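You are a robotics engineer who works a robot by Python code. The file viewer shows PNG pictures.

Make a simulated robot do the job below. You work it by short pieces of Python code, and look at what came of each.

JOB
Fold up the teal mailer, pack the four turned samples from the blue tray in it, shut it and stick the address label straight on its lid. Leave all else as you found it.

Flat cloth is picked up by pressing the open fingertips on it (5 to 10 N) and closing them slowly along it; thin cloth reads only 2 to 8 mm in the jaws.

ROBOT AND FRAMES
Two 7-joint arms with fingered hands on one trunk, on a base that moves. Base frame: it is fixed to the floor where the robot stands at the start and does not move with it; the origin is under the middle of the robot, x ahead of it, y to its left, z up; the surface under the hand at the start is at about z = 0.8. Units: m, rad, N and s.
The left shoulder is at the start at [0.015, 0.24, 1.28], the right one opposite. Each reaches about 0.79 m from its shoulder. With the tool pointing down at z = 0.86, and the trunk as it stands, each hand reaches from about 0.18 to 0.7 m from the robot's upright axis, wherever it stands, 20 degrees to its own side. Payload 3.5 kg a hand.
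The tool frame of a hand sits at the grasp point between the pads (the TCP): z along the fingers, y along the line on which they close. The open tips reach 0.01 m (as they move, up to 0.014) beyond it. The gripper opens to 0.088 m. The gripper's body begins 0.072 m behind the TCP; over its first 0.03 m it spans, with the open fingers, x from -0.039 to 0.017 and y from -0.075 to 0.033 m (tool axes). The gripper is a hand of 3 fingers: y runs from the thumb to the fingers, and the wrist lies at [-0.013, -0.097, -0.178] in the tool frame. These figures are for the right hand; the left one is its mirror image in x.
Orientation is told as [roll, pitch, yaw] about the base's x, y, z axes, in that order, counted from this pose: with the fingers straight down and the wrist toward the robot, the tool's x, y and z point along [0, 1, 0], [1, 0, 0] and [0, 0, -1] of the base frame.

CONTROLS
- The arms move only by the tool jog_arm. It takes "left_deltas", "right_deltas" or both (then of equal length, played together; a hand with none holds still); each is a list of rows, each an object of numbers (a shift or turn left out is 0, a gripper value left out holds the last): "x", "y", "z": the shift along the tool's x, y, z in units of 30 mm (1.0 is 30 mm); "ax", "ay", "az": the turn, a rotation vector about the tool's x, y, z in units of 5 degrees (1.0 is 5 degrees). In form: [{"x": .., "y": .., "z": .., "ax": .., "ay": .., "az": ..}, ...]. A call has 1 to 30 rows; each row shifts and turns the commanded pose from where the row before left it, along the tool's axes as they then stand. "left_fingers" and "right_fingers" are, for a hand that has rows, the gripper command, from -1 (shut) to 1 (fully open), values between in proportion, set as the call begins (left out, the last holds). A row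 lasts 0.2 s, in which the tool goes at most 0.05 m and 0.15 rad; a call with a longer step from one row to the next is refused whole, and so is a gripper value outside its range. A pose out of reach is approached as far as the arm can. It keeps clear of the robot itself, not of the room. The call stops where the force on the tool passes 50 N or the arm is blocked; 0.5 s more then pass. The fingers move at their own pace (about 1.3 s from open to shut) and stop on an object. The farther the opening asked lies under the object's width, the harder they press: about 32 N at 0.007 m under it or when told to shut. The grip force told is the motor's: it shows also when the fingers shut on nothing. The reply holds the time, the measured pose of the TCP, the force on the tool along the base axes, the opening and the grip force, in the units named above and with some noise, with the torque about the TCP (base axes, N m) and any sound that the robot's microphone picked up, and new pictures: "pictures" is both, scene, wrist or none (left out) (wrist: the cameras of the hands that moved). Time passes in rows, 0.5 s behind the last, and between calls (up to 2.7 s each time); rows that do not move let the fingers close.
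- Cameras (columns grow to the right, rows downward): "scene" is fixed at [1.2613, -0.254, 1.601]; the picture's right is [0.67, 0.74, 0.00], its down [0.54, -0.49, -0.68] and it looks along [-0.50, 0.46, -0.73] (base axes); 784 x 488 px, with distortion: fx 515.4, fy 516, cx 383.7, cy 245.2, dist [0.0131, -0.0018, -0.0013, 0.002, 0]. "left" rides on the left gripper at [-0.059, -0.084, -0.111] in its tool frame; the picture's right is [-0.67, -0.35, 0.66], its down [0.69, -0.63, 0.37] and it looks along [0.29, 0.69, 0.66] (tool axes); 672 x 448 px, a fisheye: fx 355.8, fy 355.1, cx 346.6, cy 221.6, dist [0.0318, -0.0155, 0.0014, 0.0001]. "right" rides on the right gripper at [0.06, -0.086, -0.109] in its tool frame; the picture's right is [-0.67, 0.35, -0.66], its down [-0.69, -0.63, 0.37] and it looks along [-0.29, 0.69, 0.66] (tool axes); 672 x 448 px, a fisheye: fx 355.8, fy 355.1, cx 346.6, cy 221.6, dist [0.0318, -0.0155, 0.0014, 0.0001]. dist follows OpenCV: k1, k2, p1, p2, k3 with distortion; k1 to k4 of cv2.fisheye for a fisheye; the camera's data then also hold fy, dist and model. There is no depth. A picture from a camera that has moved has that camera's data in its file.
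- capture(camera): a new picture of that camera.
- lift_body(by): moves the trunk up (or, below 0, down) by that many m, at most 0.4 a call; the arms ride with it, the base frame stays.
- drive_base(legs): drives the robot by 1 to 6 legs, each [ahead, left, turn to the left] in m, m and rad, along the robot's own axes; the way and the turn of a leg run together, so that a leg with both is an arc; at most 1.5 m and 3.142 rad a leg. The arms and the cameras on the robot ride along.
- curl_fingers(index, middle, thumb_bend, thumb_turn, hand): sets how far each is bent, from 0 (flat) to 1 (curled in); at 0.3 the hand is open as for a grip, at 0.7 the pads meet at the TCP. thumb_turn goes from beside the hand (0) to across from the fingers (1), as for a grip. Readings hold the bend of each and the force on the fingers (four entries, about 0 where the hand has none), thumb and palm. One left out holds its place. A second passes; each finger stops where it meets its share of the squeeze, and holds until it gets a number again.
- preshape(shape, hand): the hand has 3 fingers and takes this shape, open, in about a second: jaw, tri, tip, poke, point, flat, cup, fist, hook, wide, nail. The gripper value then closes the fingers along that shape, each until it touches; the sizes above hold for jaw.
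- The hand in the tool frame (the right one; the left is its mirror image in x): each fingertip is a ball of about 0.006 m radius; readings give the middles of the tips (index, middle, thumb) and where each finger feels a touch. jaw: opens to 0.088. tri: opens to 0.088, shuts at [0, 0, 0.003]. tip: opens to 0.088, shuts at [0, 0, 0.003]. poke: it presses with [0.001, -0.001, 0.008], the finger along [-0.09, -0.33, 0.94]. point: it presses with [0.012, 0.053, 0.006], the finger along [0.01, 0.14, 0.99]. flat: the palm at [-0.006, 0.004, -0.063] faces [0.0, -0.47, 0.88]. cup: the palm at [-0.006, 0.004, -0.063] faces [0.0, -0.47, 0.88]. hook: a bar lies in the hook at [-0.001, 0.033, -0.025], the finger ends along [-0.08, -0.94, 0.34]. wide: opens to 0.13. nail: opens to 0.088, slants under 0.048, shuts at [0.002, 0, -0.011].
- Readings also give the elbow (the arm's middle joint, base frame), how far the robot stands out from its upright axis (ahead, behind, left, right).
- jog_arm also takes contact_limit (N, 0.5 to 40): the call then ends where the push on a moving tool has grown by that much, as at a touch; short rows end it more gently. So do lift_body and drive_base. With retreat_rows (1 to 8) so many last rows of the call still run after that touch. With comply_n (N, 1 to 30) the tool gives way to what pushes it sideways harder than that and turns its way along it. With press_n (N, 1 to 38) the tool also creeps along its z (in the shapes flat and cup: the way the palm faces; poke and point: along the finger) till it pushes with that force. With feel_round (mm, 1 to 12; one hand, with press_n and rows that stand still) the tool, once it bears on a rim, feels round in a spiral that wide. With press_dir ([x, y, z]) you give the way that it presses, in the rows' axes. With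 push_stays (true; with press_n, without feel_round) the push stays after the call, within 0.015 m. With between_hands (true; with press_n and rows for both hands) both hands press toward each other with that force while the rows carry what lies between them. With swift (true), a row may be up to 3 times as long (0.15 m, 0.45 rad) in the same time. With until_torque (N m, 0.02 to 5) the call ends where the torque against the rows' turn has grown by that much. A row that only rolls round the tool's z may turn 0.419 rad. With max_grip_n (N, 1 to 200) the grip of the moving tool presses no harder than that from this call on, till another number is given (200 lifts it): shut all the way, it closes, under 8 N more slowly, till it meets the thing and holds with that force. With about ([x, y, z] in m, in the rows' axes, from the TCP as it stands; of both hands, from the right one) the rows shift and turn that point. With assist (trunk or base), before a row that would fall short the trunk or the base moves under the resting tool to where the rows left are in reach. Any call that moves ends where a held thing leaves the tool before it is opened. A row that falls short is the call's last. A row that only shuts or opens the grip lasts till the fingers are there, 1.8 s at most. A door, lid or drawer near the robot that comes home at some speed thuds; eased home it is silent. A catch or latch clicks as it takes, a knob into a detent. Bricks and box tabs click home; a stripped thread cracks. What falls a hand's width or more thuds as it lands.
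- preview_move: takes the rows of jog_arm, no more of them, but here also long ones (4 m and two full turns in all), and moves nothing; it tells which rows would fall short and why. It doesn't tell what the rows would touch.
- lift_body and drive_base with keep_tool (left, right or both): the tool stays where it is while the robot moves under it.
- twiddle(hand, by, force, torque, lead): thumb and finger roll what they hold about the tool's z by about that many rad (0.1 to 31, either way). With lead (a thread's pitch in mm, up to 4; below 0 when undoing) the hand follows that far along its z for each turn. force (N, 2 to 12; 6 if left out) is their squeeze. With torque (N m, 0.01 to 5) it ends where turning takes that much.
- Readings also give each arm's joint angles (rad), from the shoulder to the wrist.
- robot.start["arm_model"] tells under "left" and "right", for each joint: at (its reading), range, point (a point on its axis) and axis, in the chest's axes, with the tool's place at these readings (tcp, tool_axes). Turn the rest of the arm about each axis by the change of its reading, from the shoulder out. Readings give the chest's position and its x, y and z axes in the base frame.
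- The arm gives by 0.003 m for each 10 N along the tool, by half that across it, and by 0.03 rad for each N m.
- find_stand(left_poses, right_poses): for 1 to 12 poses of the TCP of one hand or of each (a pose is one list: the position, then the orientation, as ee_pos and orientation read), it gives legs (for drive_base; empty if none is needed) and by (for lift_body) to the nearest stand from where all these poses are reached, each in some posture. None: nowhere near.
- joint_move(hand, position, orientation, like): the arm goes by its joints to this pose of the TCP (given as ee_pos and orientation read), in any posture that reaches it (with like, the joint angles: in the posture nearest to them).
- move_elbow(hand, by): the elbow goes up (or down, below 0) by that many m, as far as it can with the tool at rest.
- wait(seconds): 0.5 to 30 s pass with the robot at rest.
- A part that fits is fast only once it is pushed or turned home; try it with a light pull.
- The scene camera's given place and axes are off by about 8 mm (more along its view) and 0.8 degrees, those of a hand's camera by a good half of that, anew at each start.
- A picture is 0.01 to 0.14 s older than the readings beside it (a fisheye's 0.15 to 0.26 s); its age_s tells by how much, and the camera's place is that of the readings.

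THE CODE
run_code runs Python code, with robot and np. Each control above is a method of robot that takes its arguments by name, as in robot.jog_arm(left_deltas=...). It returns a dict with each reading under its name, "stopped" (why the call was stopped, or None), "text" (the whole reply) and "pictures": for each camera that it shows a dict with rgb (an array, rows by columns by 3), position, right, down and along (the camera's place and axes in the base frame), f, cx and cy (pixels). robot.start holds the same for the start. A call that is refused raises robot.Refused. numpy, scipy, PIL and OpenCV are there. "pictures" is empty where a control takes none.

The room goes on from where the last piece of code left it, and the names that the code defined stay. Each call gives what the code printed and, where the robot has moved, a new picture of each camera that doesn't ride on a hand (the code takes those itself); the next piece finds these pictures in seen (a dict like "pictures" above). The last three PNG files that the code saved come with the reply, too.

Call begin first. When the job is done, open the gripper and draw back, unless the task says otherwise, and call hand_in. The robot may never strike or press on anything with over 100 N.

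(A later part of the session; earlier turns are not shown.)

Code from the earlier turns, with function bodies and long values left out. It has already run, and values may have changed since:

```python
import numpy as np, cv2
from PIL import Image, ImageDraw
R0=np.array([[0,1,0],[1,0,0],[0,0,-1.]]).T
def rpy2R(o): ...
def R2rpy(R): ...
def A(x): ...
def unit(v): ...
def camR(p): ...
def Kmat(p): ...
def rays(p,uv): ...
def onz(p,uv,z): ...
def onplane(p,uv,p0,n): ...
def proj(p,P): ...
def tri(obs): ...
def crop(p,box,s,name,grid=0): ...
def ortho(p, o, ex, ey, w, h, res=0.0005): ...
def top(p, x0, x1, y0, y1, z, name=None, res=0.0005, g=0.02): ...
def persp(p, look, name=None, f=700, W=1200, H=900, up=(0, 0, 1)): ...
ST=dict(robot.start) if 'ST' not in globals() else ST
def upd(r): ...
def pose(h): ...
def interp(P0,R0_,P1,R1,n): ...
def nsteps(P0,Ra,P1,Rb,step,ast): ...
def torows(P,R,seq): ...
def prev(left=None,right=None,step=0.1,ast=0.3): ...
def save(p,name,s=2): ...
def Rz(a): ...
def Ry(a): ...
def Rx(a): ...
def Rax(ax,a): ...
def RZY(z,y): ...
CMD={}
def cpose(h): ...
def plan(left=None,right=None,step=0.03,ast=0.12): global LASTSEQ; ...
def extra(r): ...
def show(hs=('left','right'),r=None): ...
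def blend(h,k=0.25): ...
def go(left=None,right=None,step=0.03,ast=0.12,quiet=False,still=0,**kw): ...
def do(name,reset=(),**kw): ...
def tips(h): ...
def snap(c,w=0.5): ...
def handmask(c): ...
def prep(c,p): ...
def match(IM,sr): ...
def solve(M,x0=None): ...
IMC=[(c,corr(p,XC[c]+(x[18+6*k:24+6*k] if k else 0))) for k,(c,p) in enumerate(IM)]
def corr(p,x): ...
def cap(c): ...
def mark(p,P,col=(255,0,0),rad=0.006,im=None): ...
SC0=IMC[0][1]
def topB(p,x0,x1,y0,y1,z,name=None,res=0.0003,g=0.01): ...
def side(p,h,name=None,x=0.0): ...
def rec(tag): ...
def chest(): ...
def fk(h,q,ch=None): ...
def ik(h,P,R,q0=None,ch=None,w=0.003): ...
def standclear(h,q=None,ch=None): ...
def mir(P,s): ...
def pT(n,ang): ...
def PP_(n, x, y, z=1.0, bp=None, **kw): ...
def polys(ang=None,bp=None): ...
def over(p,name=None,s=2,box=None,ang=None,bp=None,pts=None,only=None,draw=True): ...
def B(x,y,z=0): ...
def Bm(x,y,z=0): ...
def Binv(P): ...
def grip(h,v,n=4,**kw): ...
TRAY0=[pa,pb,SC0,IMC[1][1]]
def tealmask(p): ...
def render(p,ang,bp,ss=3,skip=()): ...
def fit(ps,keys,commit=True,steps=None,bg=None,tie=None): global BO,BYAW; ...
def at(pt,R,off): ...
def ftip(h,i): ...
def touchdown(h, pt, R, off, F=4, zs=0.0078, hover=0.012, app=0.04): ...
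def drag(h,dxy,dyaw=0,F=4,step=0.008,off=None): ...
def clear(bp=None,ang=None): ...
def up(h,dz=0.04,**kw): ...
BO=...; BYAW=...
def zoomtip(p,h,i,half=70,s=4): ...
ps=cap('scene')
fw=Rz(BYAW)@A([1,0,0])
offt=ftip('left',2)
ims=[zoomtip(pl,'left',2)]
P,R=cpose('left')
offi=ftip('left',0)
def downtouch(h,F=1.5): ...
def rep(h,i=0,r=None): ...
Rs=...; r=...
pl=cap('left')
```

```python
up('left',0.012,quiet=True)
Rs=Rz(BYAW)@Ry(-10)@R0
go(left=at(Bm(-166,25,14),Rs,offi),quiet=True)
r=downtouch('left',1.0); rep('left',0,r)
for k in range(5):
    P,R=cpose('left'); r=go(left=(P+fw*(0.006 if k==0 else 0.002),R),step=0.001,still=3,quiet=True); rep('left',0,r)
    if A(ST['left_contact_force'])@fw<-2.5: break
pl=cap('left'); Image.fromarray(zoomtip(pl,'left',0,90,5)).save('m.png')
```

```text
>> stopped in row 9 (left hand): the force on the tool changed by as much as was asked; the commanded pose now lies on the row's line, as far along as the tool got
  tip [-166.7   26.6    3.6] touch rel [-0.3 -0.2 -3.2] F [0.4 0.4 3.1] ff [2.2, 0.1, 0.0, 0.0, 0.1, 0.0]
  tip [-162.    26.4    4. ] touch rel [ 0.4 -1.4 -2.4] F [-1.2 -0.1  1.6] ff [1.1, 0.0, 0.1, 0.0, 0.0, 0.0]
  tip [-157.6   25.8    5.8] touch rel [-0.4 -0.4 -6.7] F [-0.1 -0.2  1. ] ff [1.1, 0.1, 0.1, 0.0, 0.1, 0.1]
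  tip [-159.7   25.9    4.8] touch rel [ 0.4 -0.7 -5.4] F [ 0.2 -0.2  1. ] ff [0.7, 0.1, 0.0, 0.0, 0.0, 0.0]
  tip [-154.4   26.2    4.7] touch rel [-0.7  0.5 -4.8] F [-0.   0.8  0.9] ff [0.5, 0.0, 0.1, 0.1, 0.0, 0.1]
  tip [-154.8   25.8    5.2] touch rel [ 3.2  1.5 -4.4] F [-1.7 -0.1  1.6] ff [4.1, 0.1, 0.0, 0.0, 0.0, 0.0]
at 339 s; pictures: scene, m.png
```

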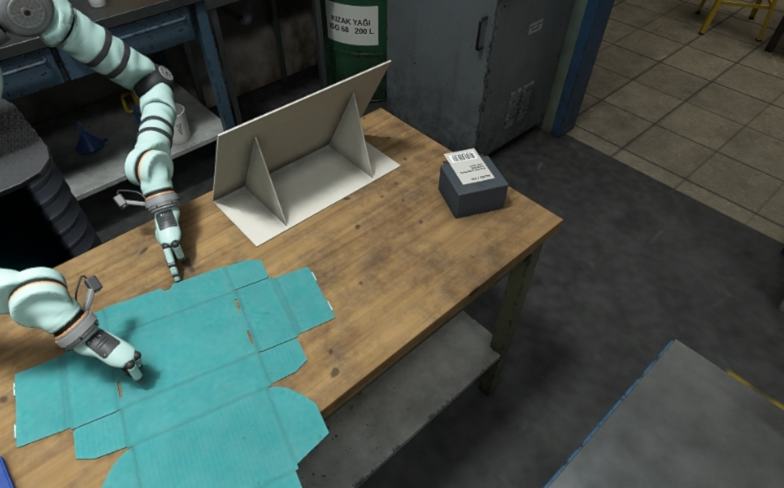

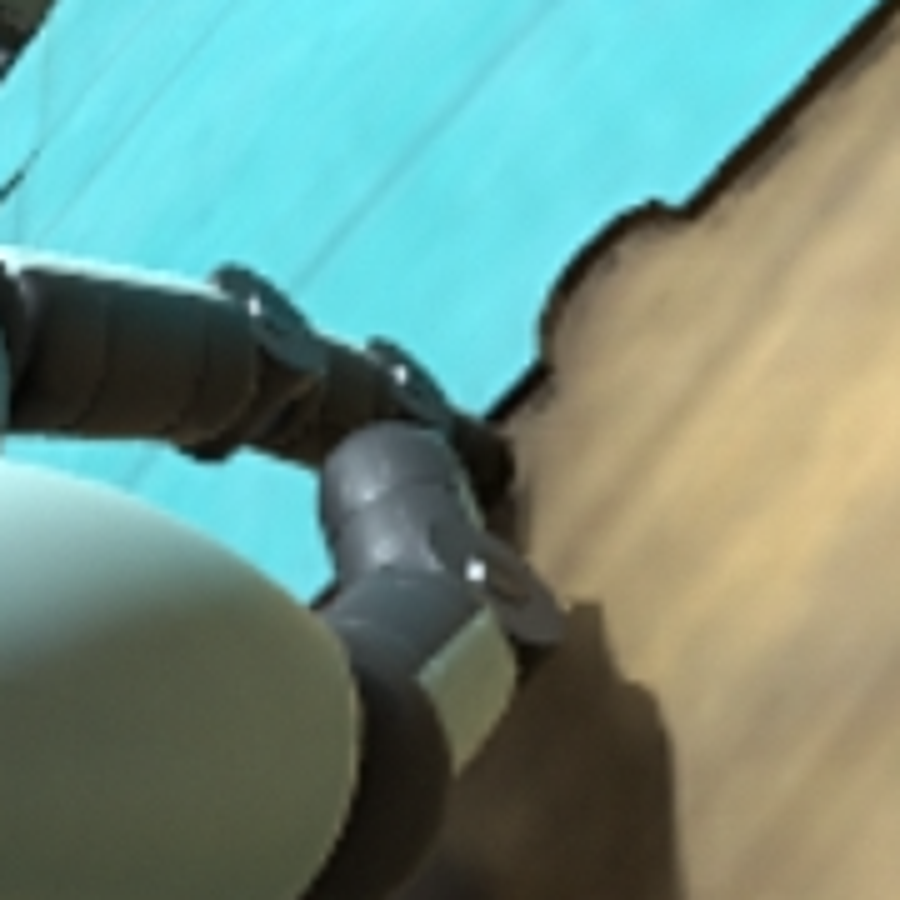

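```python
ims=[]
for k in range(4):
    P,R=cpose('left'); r=go(left=(P+[0,0,0.003 if k<2 else 0.005],R),step=0.0006,press_n=3,press_dir=(R.T@fw).tolist(),quiet=True); rep('left',0,r)
    pl=cap('left'); ims.append(zoomtip(pl,'left',0,90,3))
    if ST['left_finger forces'][0]<0.3: break
Image.fromarray(np.hstack(ims)).save('m.png'); over(pl,'l.png',2); show('right')
```

```text
tip [-154.    25.6    4.3] touch rel [ 6.   2.7 -2.1] F [-3.1  1.1  0.5] ff [3.2, 0.0, 0.1, 0.0, 0.0, 0.1]
  tip [-150.4   24.8   12.9] touch rel None F [-0.5 -0.  -0.2] ff [0.0, 0.1, 0.0, 0.0, 0.1, 0.1]
right p [0.6385, -0.2709, 0.806] o [ 0.4  0.1 21.3] F [2.5, 1.2, 12.2] T [0.0, 0.11, 0.0] op 0.0 gf 0.0 ff [12.3, 0.0, 0.0, 0.1, 0.0, 0.0] elb [0.3518, -0.5018, 1.0839]
at 342 s; pictures: scene, m.png, l.png
```

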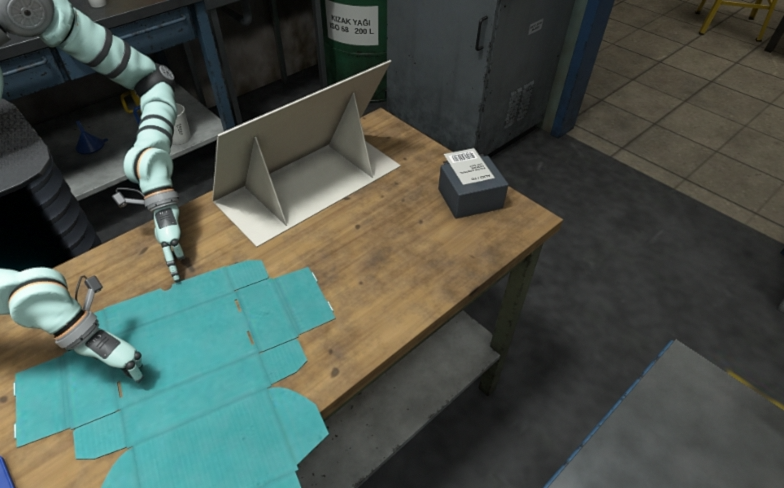

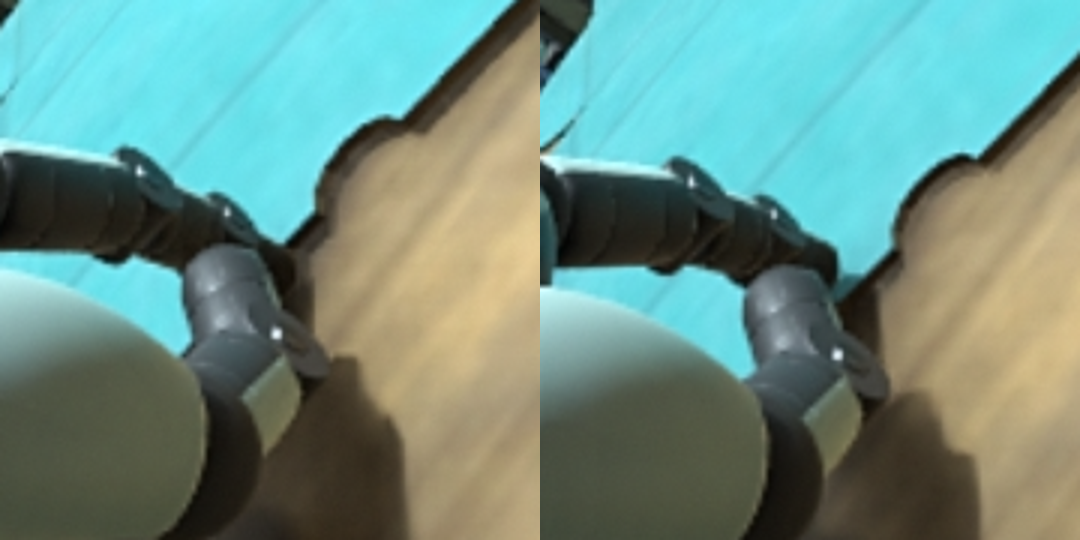

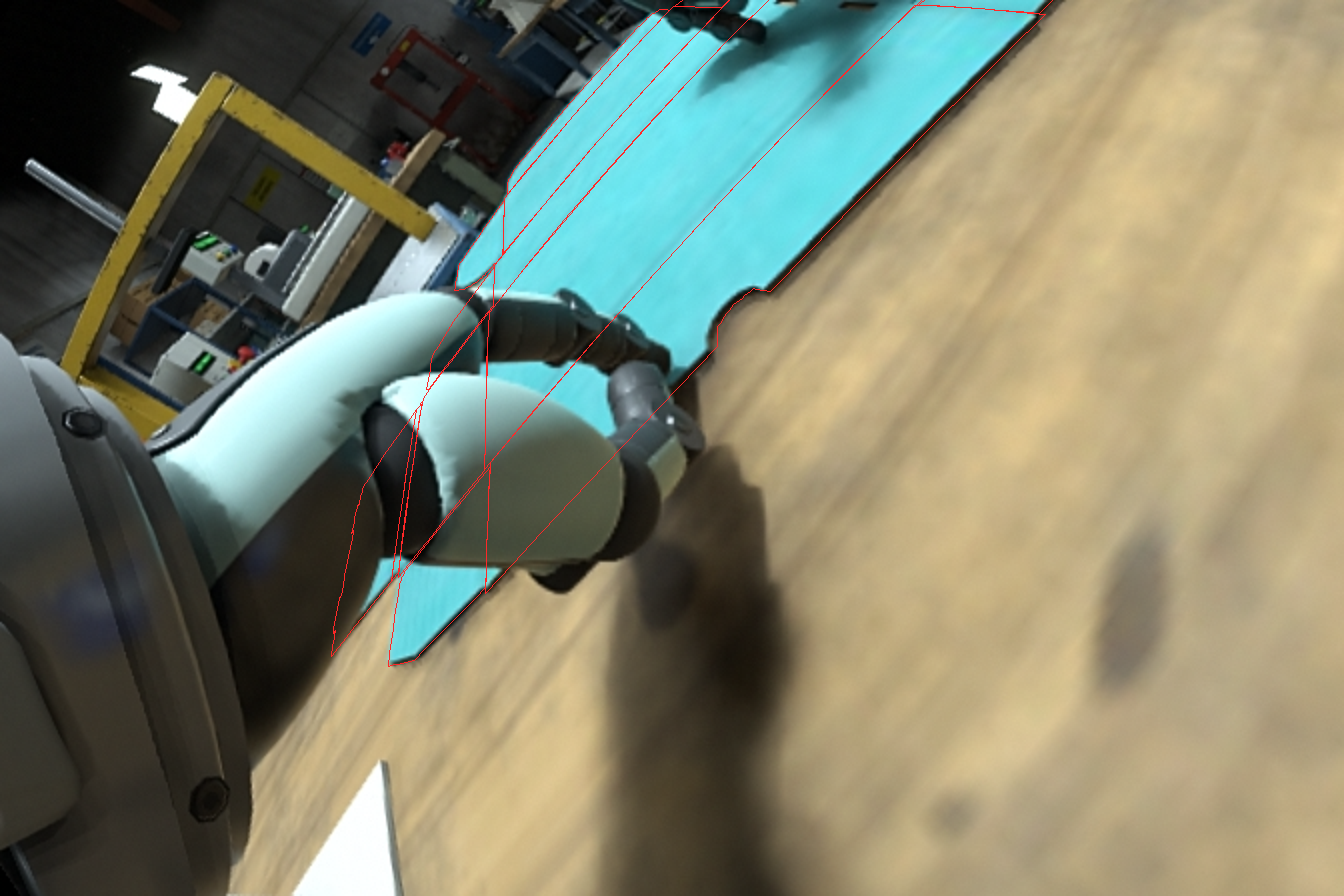

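```python
print(ST['right_fingertips'],ST['right_bend'])
P,R=cpose('left'); go(left=(P-fw*0.015,R),quiet=True)
Rs=Rz(BYAW)@Ry(3)@R0
go(left=at(Bm(-162,25,14),Rs,offi),quiet=True)
r=downtouch('left',1.0); rep('left',0,r)
for k in range(6):
    P,R=cpose('left'); r=go(left=(P+fw*(0.005 if k==0 else 0.0015),R),step=0.001,still=3,quiet=True); rep('left',0,r)
    if A(ST['left_contact_force'])@fw<-2.5: break
ims=[zoomtip(cap('left'),'left',0,90,3)]
for k in range(3):
    P,R=cpose('left'); r=go(left=(P+[0,0,0.005],R),step=0.0008,press_n=4,press_dir=(R.T@fw).tolist(),quiet=True); rep('left',0,r)
    pl=cap('left'); ims.append(zoomtip(pl,'left',0,90,3))
    if ST['left_finger forces'][0]<0.3: break
Image.fromarray(np.hstack(ims)).save('m.png'); over(pl,'l.png',2); show('right')
```

```text
[[0.004, -0.0099, -0.0032], [-0.0073, -0.0021, -0.0391], [0.0047, -0.0031, -0.0344]] [0.76, 0.93, 1.0, 1.0]
  >> stopped in row 8 (left hand): the force on the tool changed by as much as was asked; the commanded pose now lies on the row's line, as far along as the tool got
  tip [-162.6   23.     2.5] touch rel [ 0.3  0.2 -4.1] F [0.1 0.1 1.4] ff [0.9, 0.0, 0.0, 0.1, 0.0, 0.1]
  tip [-156.5   23.6    4.2] touch rel [ 0.6 -0.3 -3.9] F [-0.6 -1.9  1.5] ff [1.8, 0.1, 0.0, 0.0, 0.0, 0.0]
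  tip [-156.4   23.6    5.7] touch rel [-0.1  0.8 -5.2] F [-0.2 -0.1  0.8] ff [0.3, 0.1, 0.0, 0.0, 0.1, 0.1]
  tip [-154.8   24.7    5.6] touch rel [ 0.2 -0.1 -4.4] F [ 0.2 -0.6  1. ] ff [0.5, 0.1, 0.0, 0.0, 0.1, 0.0]
  tip [-154.5   23.3    5.2] touch rel [ 0.8 -1.  -4.8] F [-1.4 -0.6  1.3] ff [1.6, 0.0, 0.0, 0.1, 0.0, 0.0]
  tip [-154.5   24.2    5.4] touch rel [ 4.2  0.7 -3.7] F [-0.8 -0.   0.6] ff [1.4, 0.0, 0.0, 0.1, 0.0, 0.0]
  tip [-154.1   24.     5.6] touch rel [ 4.3  1.5 -2.4] F [-4.8 -1.3  4.6] ff [7.5, 0.0, 0.1, 0.0, 0.1, 0.1]
  tip [-150.4   25.4    8.7] touch rel [ 5.3  2.7 -2.8] F [-3.2  1.1 -1. ] ff [2.6, 0.0, 0.1, 0.1, 0.0, 0.0]
  tip [-147.2   23.5   13.7] touch rel None F [-0.4 -0.2  0.1] ff [0.0, 0.1, 0.0, 0.0, 0.0, 0.1]
right p [0.6371, -0.2714, 0.8083] o [ 0.4  0.1 21.3] F [1.6, -0.4, 12.8] T [0.06, 0.13, -0.05] op 0.0 gf 0.0 ff [12.1, 0.0, 0.1, 0.1, 0.1, 0.1] elb [0.3498, -0.5026, 1.083]
at 359 s; pictures: scene, m.png, l.png
```

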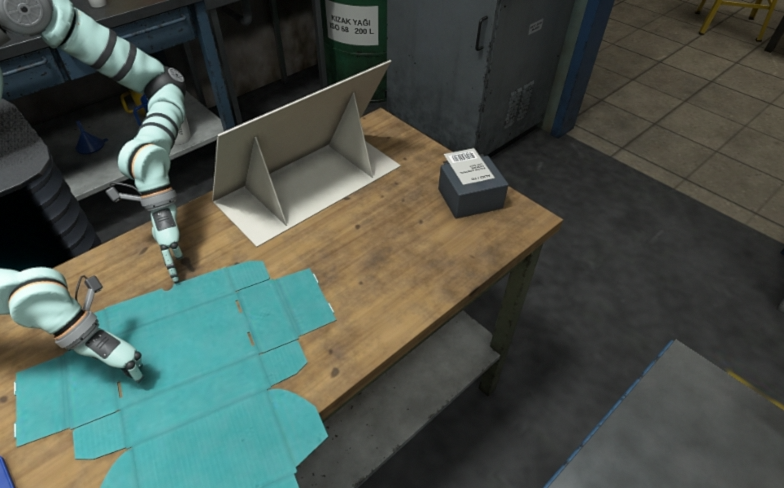

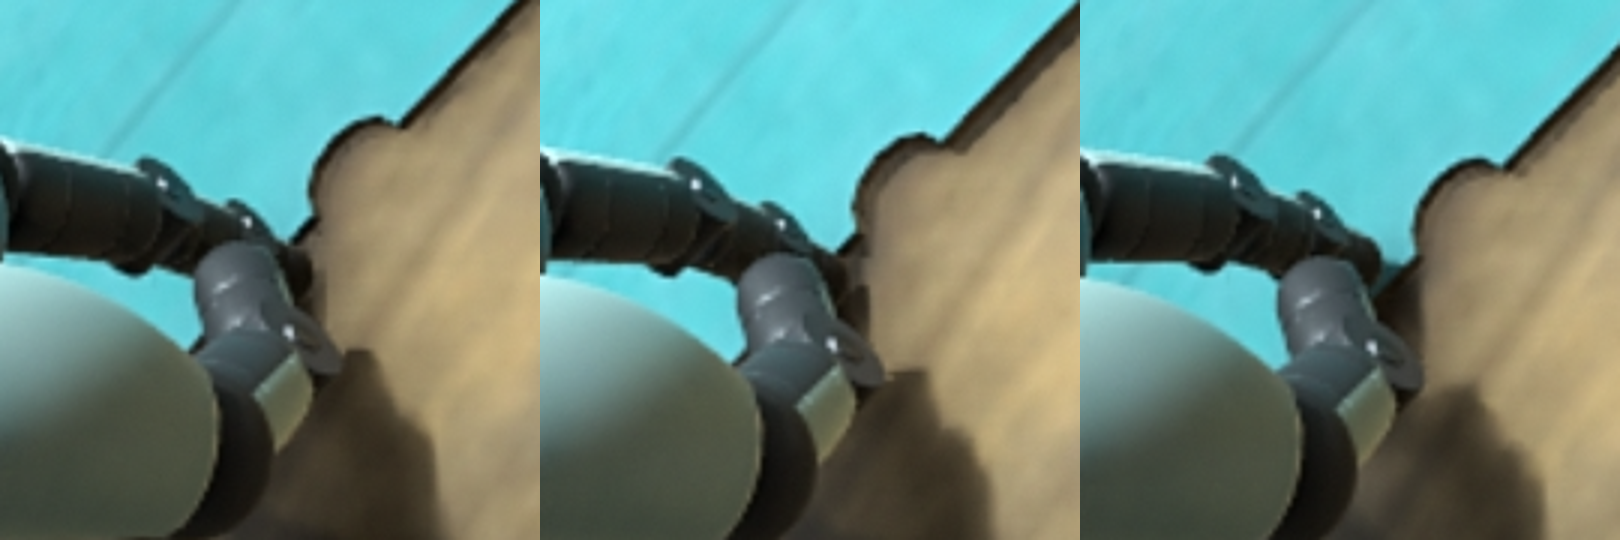

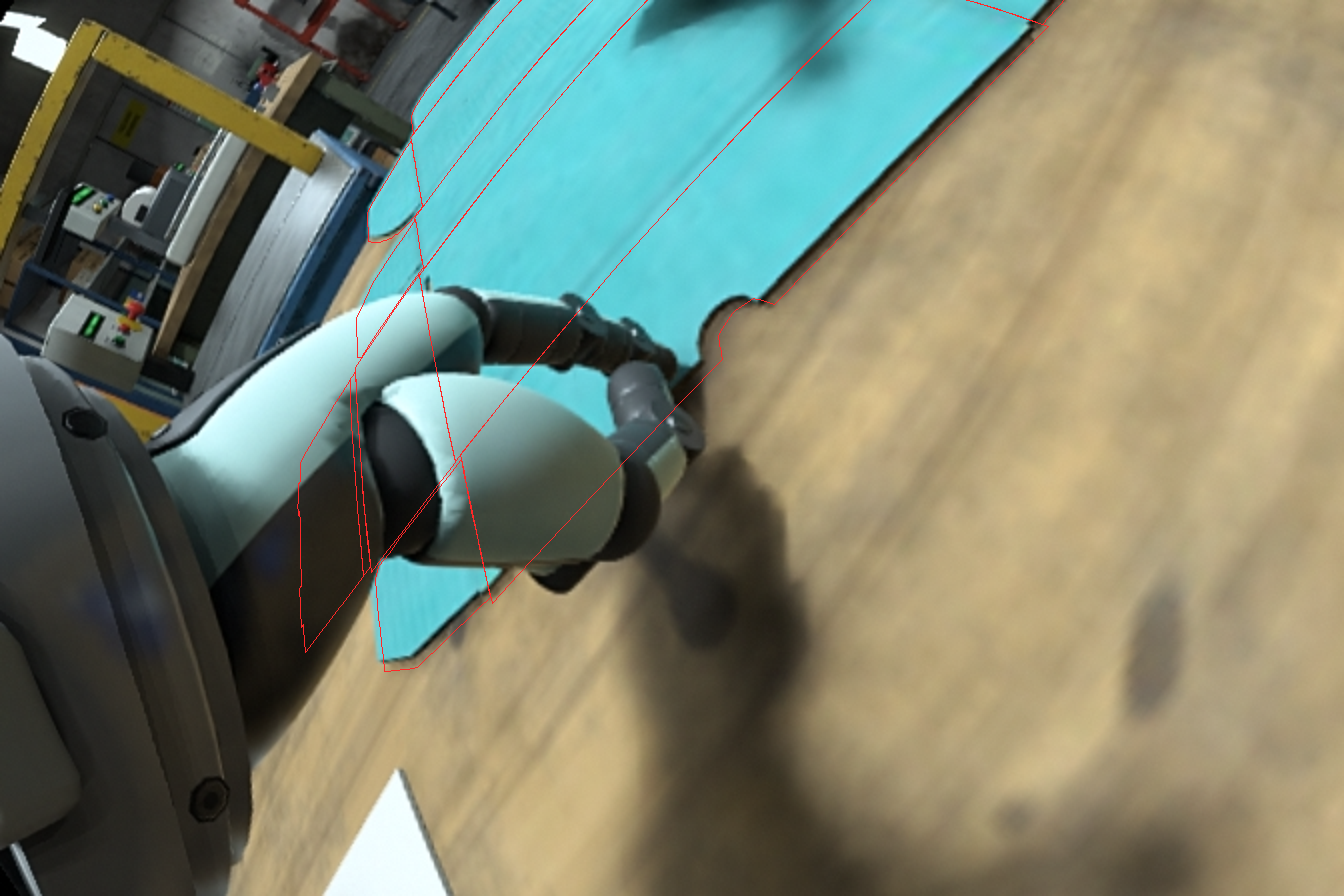

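```python
P,R=cpose('left'); go(left=(P-fw*0.03+[0,0,0.04],R),quiet=True)
do('preshape',shape='flat',hand='left'); do('wait',seconds=1.0); print(ST['left_fingertips'])
offm=ftip('left',1)
ps=cap('scene'); fit([ps],['x','y','yaw'],steps=(2,1,.5)); fw=Rz(BYAW)@A([1,0,0])
Rs=Rz(BYAW)@Ry(-5)@R0
prev(left=[at(Bm(-164,-25,40),Rs,offm),at(Bm(-164,-25,5),Rs,offm)])
```

```text
[[-0.0104, 0.08, -0.0203], [0.0088, 0.0892, -0.0162], [-0.0339, 0.0475, -0.0386]]
fit [ 0.6348 -0.1825] -16.8 {} 47577
every row is in reach
left fingertips at the last pose, as now bent (base frame): [[0.456, -0.174, 0.808], [0.47, -0.158, 0.805], [0.416, -0.187, 0.825]]
at 362 s; pictures: scene
```

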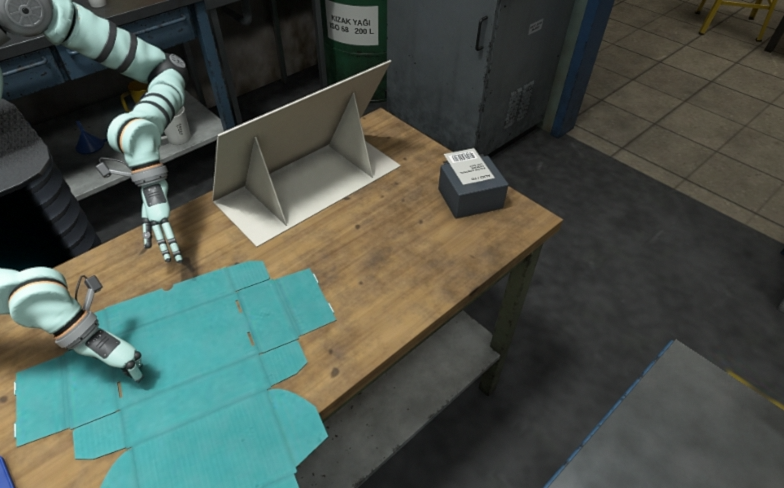

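```python
go(left=[at(Bm(-164,-25,40),Rs,offm),at(Bm(-164,-25,14),Rs,offm)],quiet=True)
r=downtouch('left',1.5); rep('left',1,r)
for k in range(6):
    P,R=cpose('left'); r=go(left=(P+fw*(0.005 if k==0 else 0.002),R),step=0.001,still=3,quiet=True); rep('left',1,r)
    t=r.get('left_touch')
    if A(ST['left_contact_force'])@fw<-3: break
ims=[zoomtip(cap('left'),'left',1,90,3)]
for k in range(3):
    P,R=cpose('left'); r=go(left=(P+[0,0,0.005],R),step=0.001,press_n=4,press_dir=(R.T@fw).tolist(),quiet=True); rep('left',1,r)
    pl=cap('left'); ims.append(zoomtip(pl,'left',1,90,3))
    if ST['left_finger forces'][1]<0.3: break
Image.fromarray(np.hstack(ims)).save('m.png'); over(pl,'l.png',2); show('right')
```

```text
>> stopped in row 11 (left hand): the force on the tool changed by as much as was asked; the commanded pose now lies on the row's line, as far along as the tool got
  tip [-165.7  -27.9    4.7] touch rel [-0.2 -0.3 -4.9] F [0.8 0.  0.7] ff [0.0, 0.5, 0.0, 0.1, 0.0, 0.1]
  tip [-158.1  -25.4    4.8] touch rel [-0.1 -1.1 -3.7] F [-0.2 -0.1  1.4] ff [0.0, 1.3, 0.1, 0.1, 0.0, 0.1]
  tip [-157.6  -25.2    5.5] touch rel [-0.3 -0.6 -4.9] F [-0.2 -0.7  0.8] ff [0.1, 1.1, 0.1, 0.0, 0.1, 0.1]
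  tip [-156.6  -26.9    6.1] touch rel [-0.5  0.8 -5.5] F [-0.4  0.4  0.8] ff [0.1, 1.3, 0.0, 0.0, 0.0, 0.0]
  tip [-155.   -24.5    3.2] touch rel [ 2.  -1.1 -1. ] F [-4.3 -0.2  2.7] ff [0.0, 5.2, 0.0, 0.0, 0.0, 0.1]
  tip [-150.7  -25.8   10. ] touch rel None F [ 0.6 -0.6 -0.5] ff [0.1, 0.0, 0.1, 0.0, 0.0, 0.0]
right p [0.6373, -0.2709, 0.8078] o [ 0.4  0.1 21.3] F [2.5, -1.2, 11.9] T [-0.01, 0.15, 0.0] op 0.0 gf 0.1 ff [11.5, 0.0, 0.0, 0.1, 0.0, 0.0] elb [0.3537, -0.501, 1.0856]
at 375 s; pictures: scene, m.png, l.png
```

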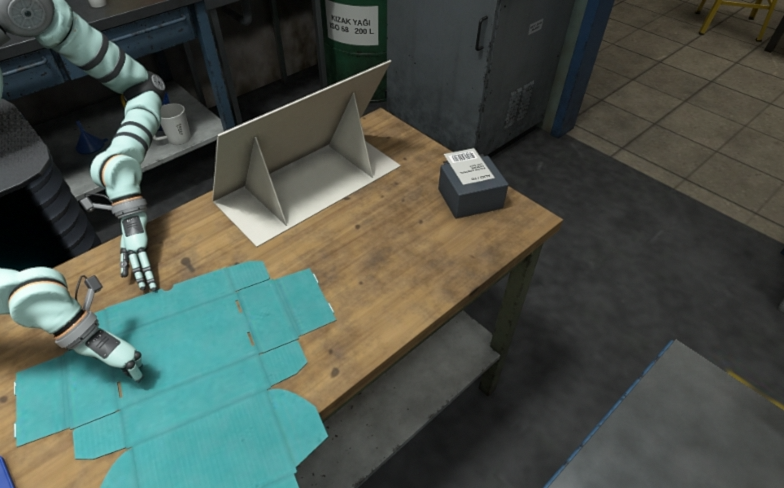

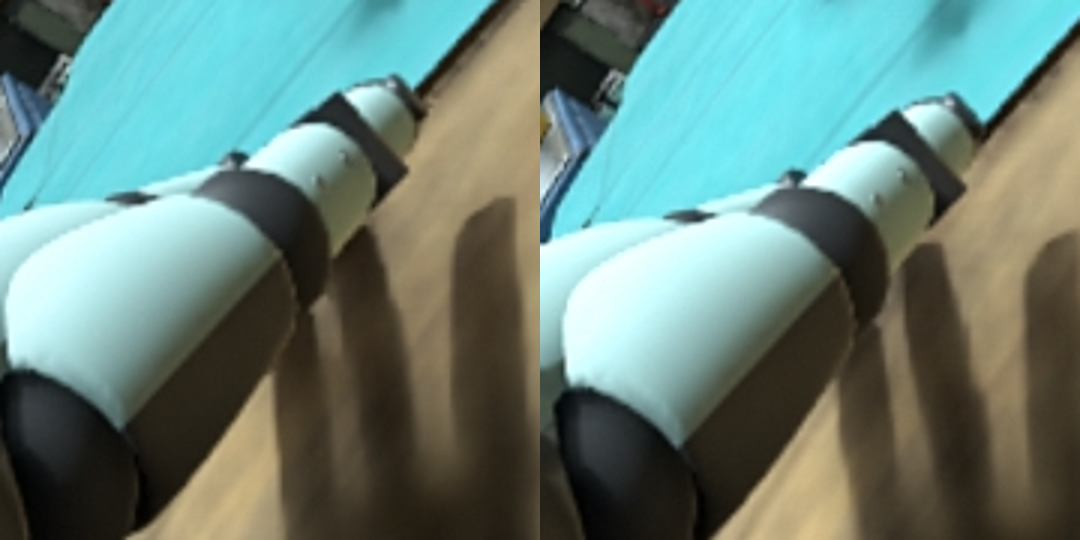

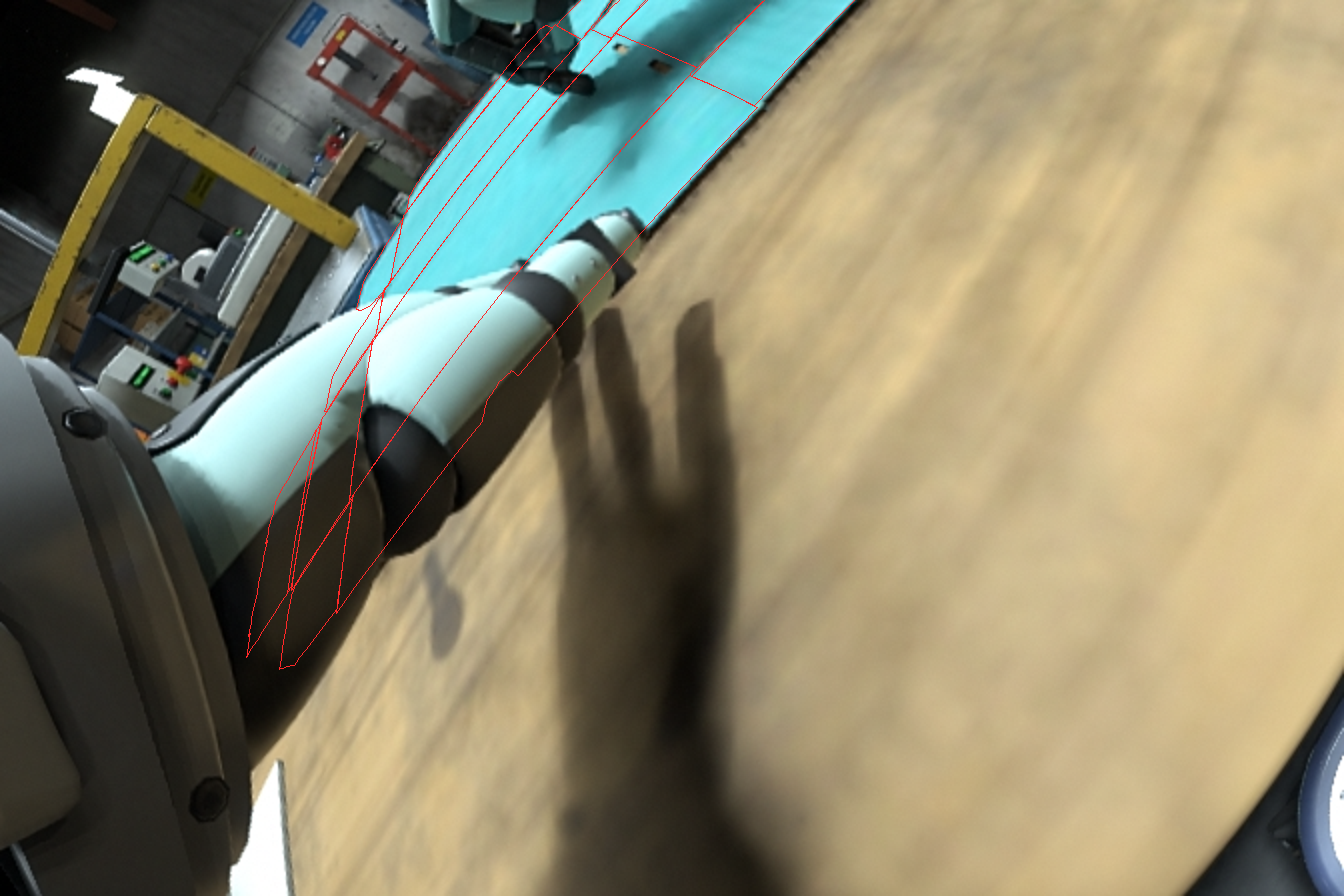

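```python
up('left',0.04,quiet=True); CMD['right']=pose('right'); up('right',0.06,quiet=True)
do('preshape',shape='flat',hand='right'); do('wait',seconds=1.0); print(ST['right_fingertips'])
offL=ftip('left',1); offR=ftip('right',1)
RfL=Rz(-10)@Rx(9)@R0; RfR=Rz(10)@Rx(-9)@R0
go(right=at(Bm(-20,-150,40),RfR,offR),quiet=True)
go(left=at(Bm(-30,50,40),RfL,offL)); print(standclear('left'))
touchdown('left',Bm(-30,50),RfL,offL,F=4,app=0.02); touchdown('right',Bm(-20,-150),RfR,offR,F=4,app=0.02); print(standclear('left'))
r=go(left=cpose('left'),right=cpose('right'),still=6,press_n=12,press_dir=[0,0,1])
def drag2(d,dyaw=0,F=12,step=0.006,c=None):
    c=BO if c is None else A(c); T={}
    for h in('left','right'):
        P,R=cpose(h); T[h]=(c+[*d,0]+Rz(dyaw)@(P-c),Rz(dyaw)@R)
    return go(**T,step=step,ast=0.04,press_n=F,press_dir=[0,0,1])
drag2((-0.045,-0.025),0)
ps=cap('scene'); BO=BO+[-0.03,-0.02,0]; fit(ps,['x','y','yaw']); print(clear())
```

```text
[[0.0104, 0.0814, -0.0213], [-0.0098, 0.089, -0.0162], [0.0341, 0.0476, -0.0392]]
left p [0.5315, -0.1175, 0.8214] o [ 9.1  0.4 -9.9] F [-1.0, -0.1, 0.5] T [0.01, 0.02, 0.0] op 0.0 gf 0.0 ff [0.1, 0.1, 0.1, 0.0, 0.0, 0.1] elb [0.19, 0.0323, 0.9672]
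0.08
  >> stopped in row 7 (left hand): the force on the tool changed by as much as was asked; the commanded pose now lies on the row's line, as far along as the tool got
left p [0.5321, -0.1164, 0.7877] o [ 9.  -0.3 -9.9] F [-0.2, 0.1, 3.4] T [-0.05, -0.33, 0.0] op 0.0 gf 0.1 ff [1.4, 2.4, 0.0, 0.1, 0.1, 0.0] elb [0.1818, 0.0318, 0.9658]
  touch [[-0.0101, 0.0811, -0.0178], [0.0091, 0.089, -0.0129], None] tips [[0.6092676500143298, -0.1424293852800346, 0.8072733209550508], [0.6217827214560683, -0.1258560600350674, 0.8083306180432499], [0.5719405283305027, -0.16343119642119527, 0.8208091960871502]]
  >> stopped in row 6 (right hand): the force on the tool changed by as much as was asked; the commanded pose now lies on the row's line, as far along as the tool got
right p [0.4828, -0.3287, 0.7892] o [-9.1 -0.6 10.1] F [-0.4, 0.3, 3.1] T [0.06, -0.27, 0.01] op 0.0 gf 0.1 ff [0.2, 2.9, 0.0, 0.0, 0.0, 0.0] elb [0.3034, -0.6052, 1.0096]
  touch [None, [-0.0079, 0.0898, -0.0127], None] tips [[0.5607581188663493, -0.30111820802863054, 0.8099428651460748], [0.5719614890461655, -0.3187759410242796, 0.8080616522212912], [0.522304783144094, -0.28112436429914534, 0.8229807785049083]]
0.076
left p [0.5321, -0.1169, 0.7844] o [  8.9  -2.5 -10. ] F [-1.7, 0.0, 10.0] T [-0.15, -0.93, -0.03] op 0.0808 gf 0.0 ff [2.9, 7.3, 0.1, 0.0, 0.0, 0.1] elb [0.1773, 0.0279, 0.9644]
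right p [0.4816, -0.3283, 0.784] o [-9.2 -2.  10.2] F [-1.3, 1.1, 11.6] T [0.17, -1.0, 0.07] op 0.0 gf 0.0 ff [3.8, 7.6, 0.0, 0.0, 0.1, 0.1] elb [0.3009, -0.6036, 1.0101]
left p [0.4911, -0.1408, 0.7836] o [ 8.8 -3.3 -9.5] F [3.4, 2.0, 15.8] T [-0.3, -1.26, 0.21] op 0.0808 gf 0.1 ff [6.6, 9.0, 0.0, 0.0, 0.0, 0.0] elb [0.1449, 0.0233, 0.9497]
right p [0.4383, -0.3534, 0.7853] o [-9.2 -1.9 10.3] F [3.2, 3.2, 11.8] T [0.13, -0.94, 0.15] op 0.0807 gf 0.1 ff [4.3, 7.7, 0.1, 0.1, 0.0, 0.0] elb [0.274, -0.6363, 0.9956]
fit [ 0.6078 -0.1985] -16.95 {} 48624
{'stand': 0.022, 'tray': 0.026, 'xmin': 0.421}
at 394 s; pictures: scene
```

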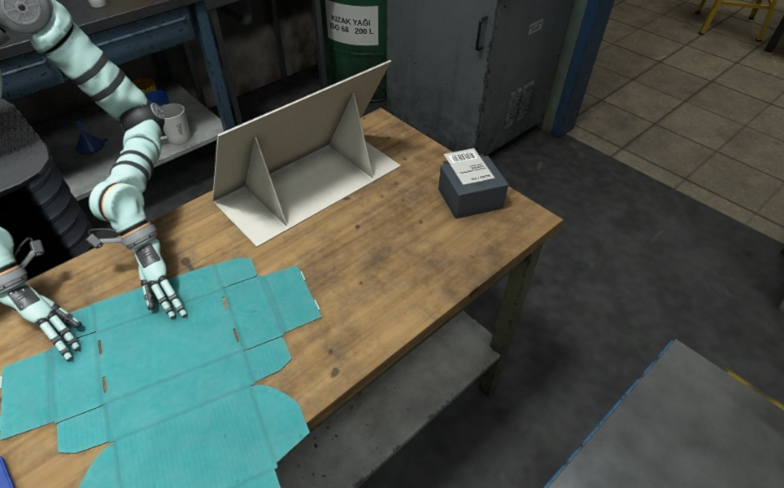

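```python
def up2(dz=0.03):
    T={h:(cpose(h)[0]+[0,0,dz],cpose(h)[1]) for h in('left','right')}; return go(**T,quiet=True)
def stroke(d,dyaw,pL=(-10,50),pR=(0,-140),gain=1.55,F=8,z=0.808):
    global BO,BYAW
    a=Bm(*pL); b=Bm(*pR); c=BO.copy()
    def T(h): return dict(left=at([a[0],a[1],z+h],RfL,offL),right=at([b[0],b[1],z+h],RfR,offR))
    r=go(**T(0.025),quiet=True); assert not r['short'] and not r['stopped']
    go(**T(0.001),step=0.008,quiet=True)
    go(left=cpose('left'),right=cpose('right'),still=5,press_n=F,press_dir=[0,0,1],quiet=True)
    r=drag2(A(d)*gain,dyaw*gain,F=F,c=c)
    up2(0.03); ps=cap('scene'); BO=BO+[*d,0]; BYAW+=dyaw; fit(ps,['x','y','yaw']); print(clear(),standclear('left')); return ps
up2(0.04)
do('drive_base',legs=[[-0.10,0.03,0]]); print(ST['robot x, y, heading'],standclear('left'))
ps=stroke((-0.04,-0.04),7)
```

```text
[-0.0556, -0.3028, 0.001] 0.102
left p [0.4527, -0.2171, 0.7872] o [ 9.2 -2.   1.1] F [0.9, 1.9, 9.0] T [0.0, -0.77, 0.19] op 0.0808 gf 0.0 ff [1.2, 7.8, 0.1, 0.1, 0.0, 0.0] elb [0.1133, -0.0696, 0.9521]
right p [0.446, -0.4249, 0.7882] o [-9.2 -1.1 20.9] F [-0.4, 2.1, 7.4] T [0.18, -0.54, 0.2] op 0.0 gf 0.0 ff [0.9, 5.5, 0.0, 0.1, 0.0, 0.0] elb [0.1994, -0.6748, 1.0524]
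fit [ 0.5763 -0.2245] -13.7 {} 48352
{'stand': 0.034, 'tray': 0.03, 'xmin': 0.396} 0.192
at 408 s; pictures: scene
```

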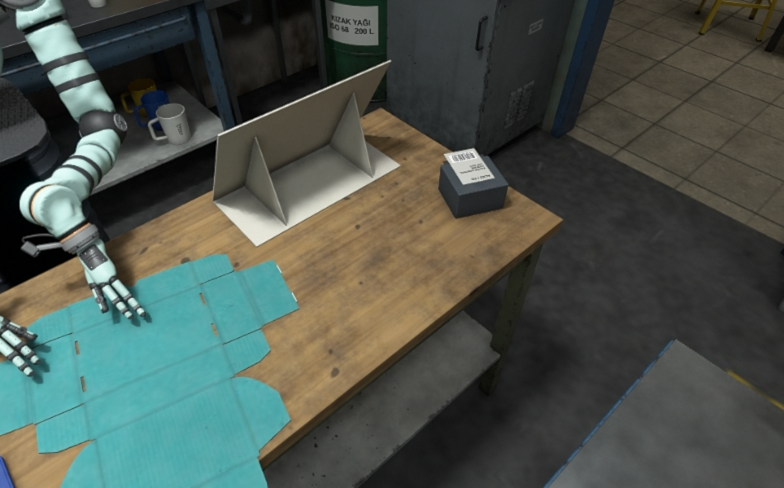

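```python
ps=stroke((-0.03,-0.024),7,pL=(0,100),pR=(0,-150))
print(Bm(-72,271),Bm(273,-172))
if Bm(-72,271)[1]<0.036: ps=stroke((-0.06,-0.004),6,pL=(20,100),pR=(20,-150))
```

```text
left p [0.4481, -0.1697, 0.7865] o [ 8.8 -0.7  1.1] F [1.6, 0.5, 12.2] T [0.02, -0.97, 0.04] op 0.0808 gf 0.1 ff [4.7, 7.0, 0.1, 0.0, 0.0, 0.0] elb [0.112, -0.0258, 0.9548]
right p [0.4368, -0.4353, 0.7878] o [-8.7 -0.6 21.2] F [2.5, 3.2, 9.2] T [0.21, -0.62, 0.23] op 0.0005 gf 0.1 ff [3.0, 5.0, 0.0, 0.1, 0.0, 0.0] elb [0.1941, -0.6872, 1.0555]
fit [ 0.5543 -0.243 ] -9.7 {} 48139
{'stand': 0.007, 'tray': 0.027, 'xmin': 0.383} 0.171
[0.529  0.0363 0.8   ] [ 0.7944 -0.4585  0.8   ]
at 417 s; pictures: scene
```

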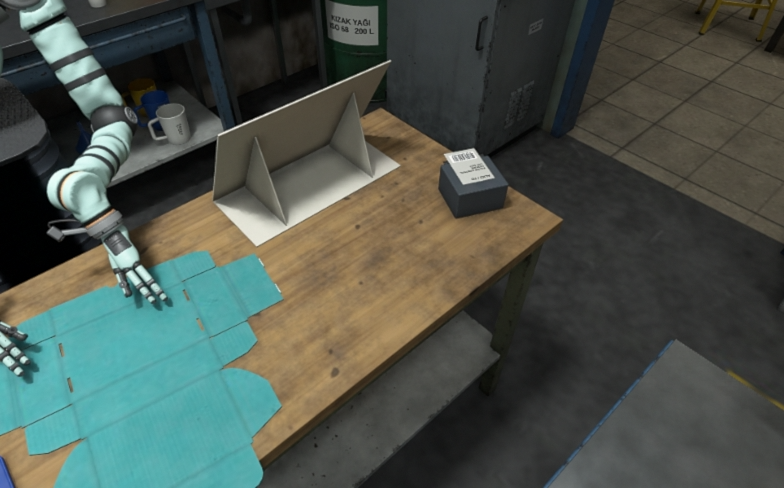

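```python
ps=stroke((-0.03,-0.016),9,pL=(20,100),pR=(20,-150))
if clear()['stand']>0.01: ps=stroke((-0.07,-0.004),-BYAW,pL=(50,100),pR=(50,-150))
```

```text
left p [0.4325, -0.1792, 0.7876] o [ 9.1 -1.   3.9] F [2.3, 1.0, 9.3] T [0.04, -0.82, -0.03] op 0.0804 gf 0.1 ff [3.0, 6.9, 0.0, 0.0, 0.0, 0.0] elb [0.0941, -0.0456, 0.9406]
right p [0.4569, -0.4469, 0.788] o [-9.  -0.7 24. ] F [1.2, 3.2, 5.9] T [0.14, -0.47, 0.21] op 0.0805 gf 0.1 ff [1.3, 5.1, 0.0, 0.0, 0.0, 0.1] elb [0.2008, -0.6919, 1.0668]
fit [ 0.5393 -0.253 ] -6.7 {} 47823
{'stand': 0.018, 'tray': 0.029, 'xmin': 0.376} 0.179
left p [0.3839, -0.1626, 0.7883] o [ 8.7 -0.1  0.1] F [3.0, -0.1, 8.0] T [0.05, -0.68, -0.02] op 0.0805 gf 0.1 ff [1.4, 6.7, 0.0, 0.0, 0.1, 0.0] elb [0.0584, -0.0078, 0.9372]
right p [0.4053, -0.4327, 0.7884] o [-8.9 -0.2 20.2] F [2.7, -0.6, 7.5] T [0.23, -0.58, -0.11] op 0.0 gf 0.0 ff [1.4, 6.7, 0.0, 0.0, 0.1, 0.0] elb [0.1812, -0.6946, 1.0455]
fit [ 0.4953 -0.253 ] -7.2 {} 47281
{'stand': 0.018, 'tray': 0.028, 'xmin': 0.331} 0.153
at 434 s; pictures: scene
```

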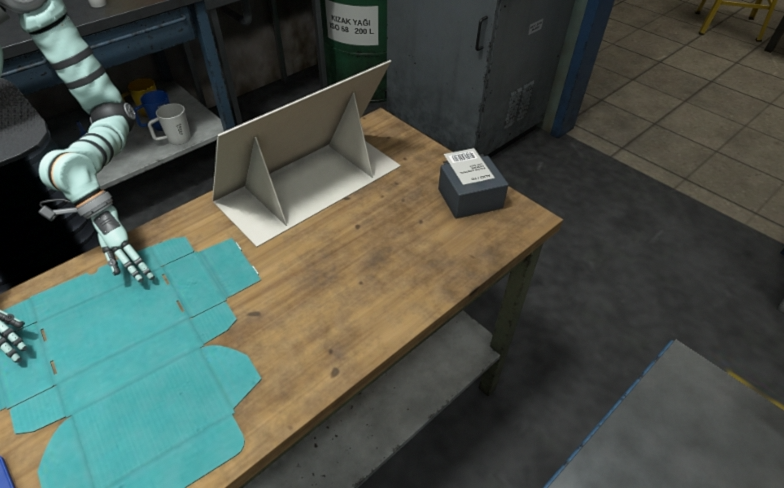

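```python
for k in range(4):
    if BO[0]<0.412 or min(clear()['stand'],clear()['tray'])<0.008: break
    ps=stroke((max(-0.05,0.403-BO[0]),-0.003),2,pL=(100,70),pR=(100,-130),gain=2.0,F=10)
over(ps,'s.png',3,(0,180,330,488))
print(onz(ps,[[5,291],[100,246]],0.8))
```

```text
left p [0.4141, -0.1907, 0.7869] o [ 9.2 -1.  -6. ] F [2.2, -0.5, 10.0] T [-0.08, -0.83, -0.06] op 0.0803 gf 0.0 ff [2.9, 6.6, 0.0, 0.0, 0.0, 0.0] elb [0.0823, -0.0269, 0.9404]
right p [0.4014, -0.4105, 0.7878] o [-9.4 -0.9 13.6] F [4.2, 1.9, 11.1] T [0.19, -0.88, -0.02] op 0.0002 gf 0.0 ff [2.2, 9.0, 0.0, 0.2, 0.0, 0.1] elb [0.178, -0.6699, 1.0253]
fit [ 0.4098 -0.2565] -5.2 {} 39826
{'stand': 0.022, 'tray': 0.033, 'xmin': 0.249} 0.185
[[ 0.2767 -0.3821  0.8   ]
 [ 0.2848 -0.1945  0.8   ]]
at 443 s; pictures: scene, s.png
```

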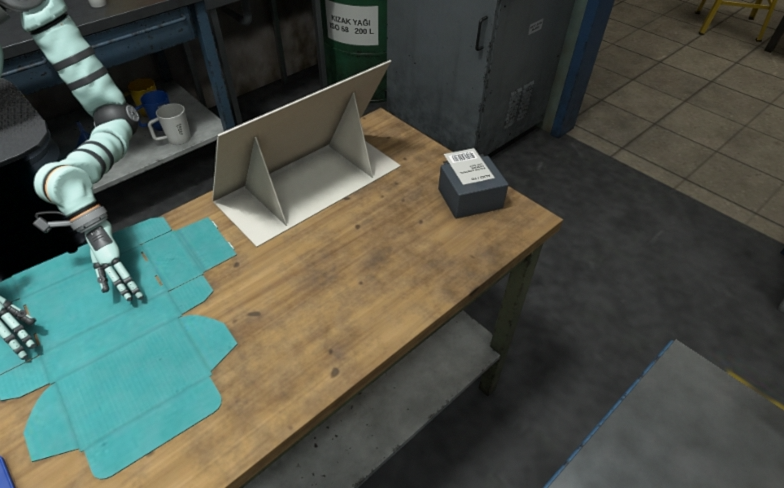

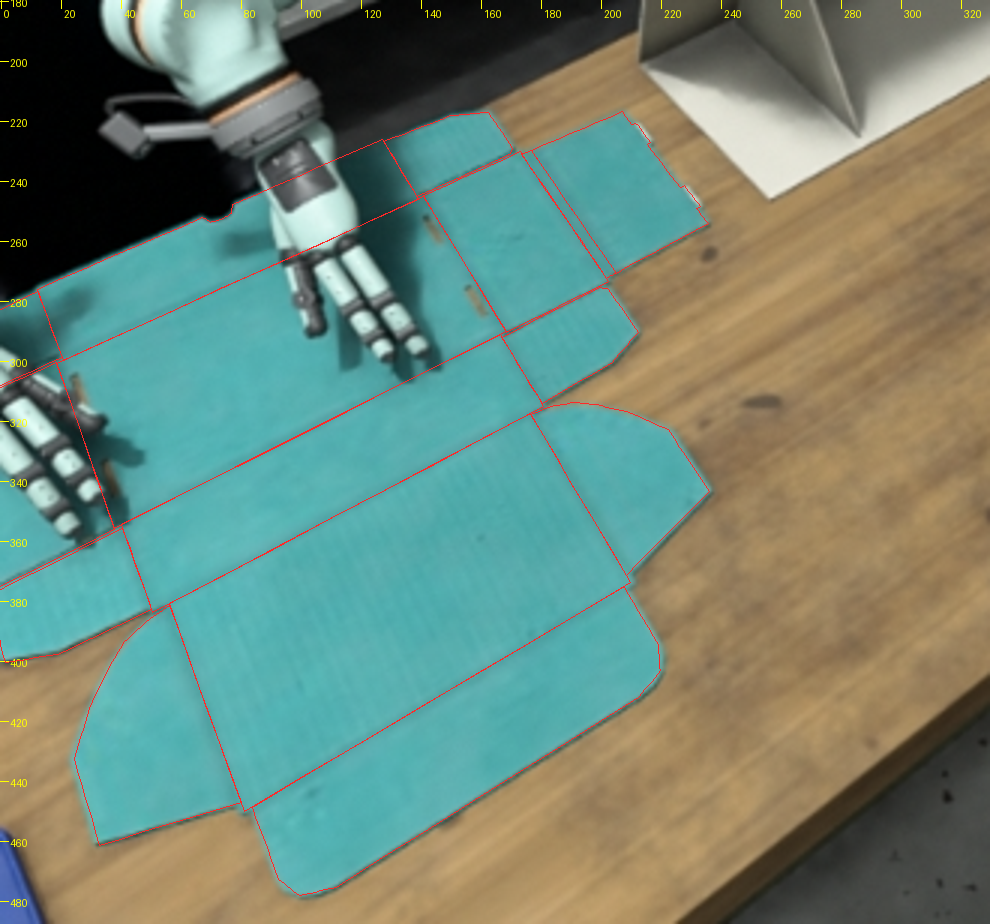

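```python
ims=[top(p,0.24,0.36,-0.6,0.1,0.8,None,res=0.0005) for p in (SC0,IMC[2][1],IMC[3][1],TRAY0[0])]
Image.fromarray(np.vstack(ims)).save('m.png')
```

```text
at 443 s; pictures: m.png
```

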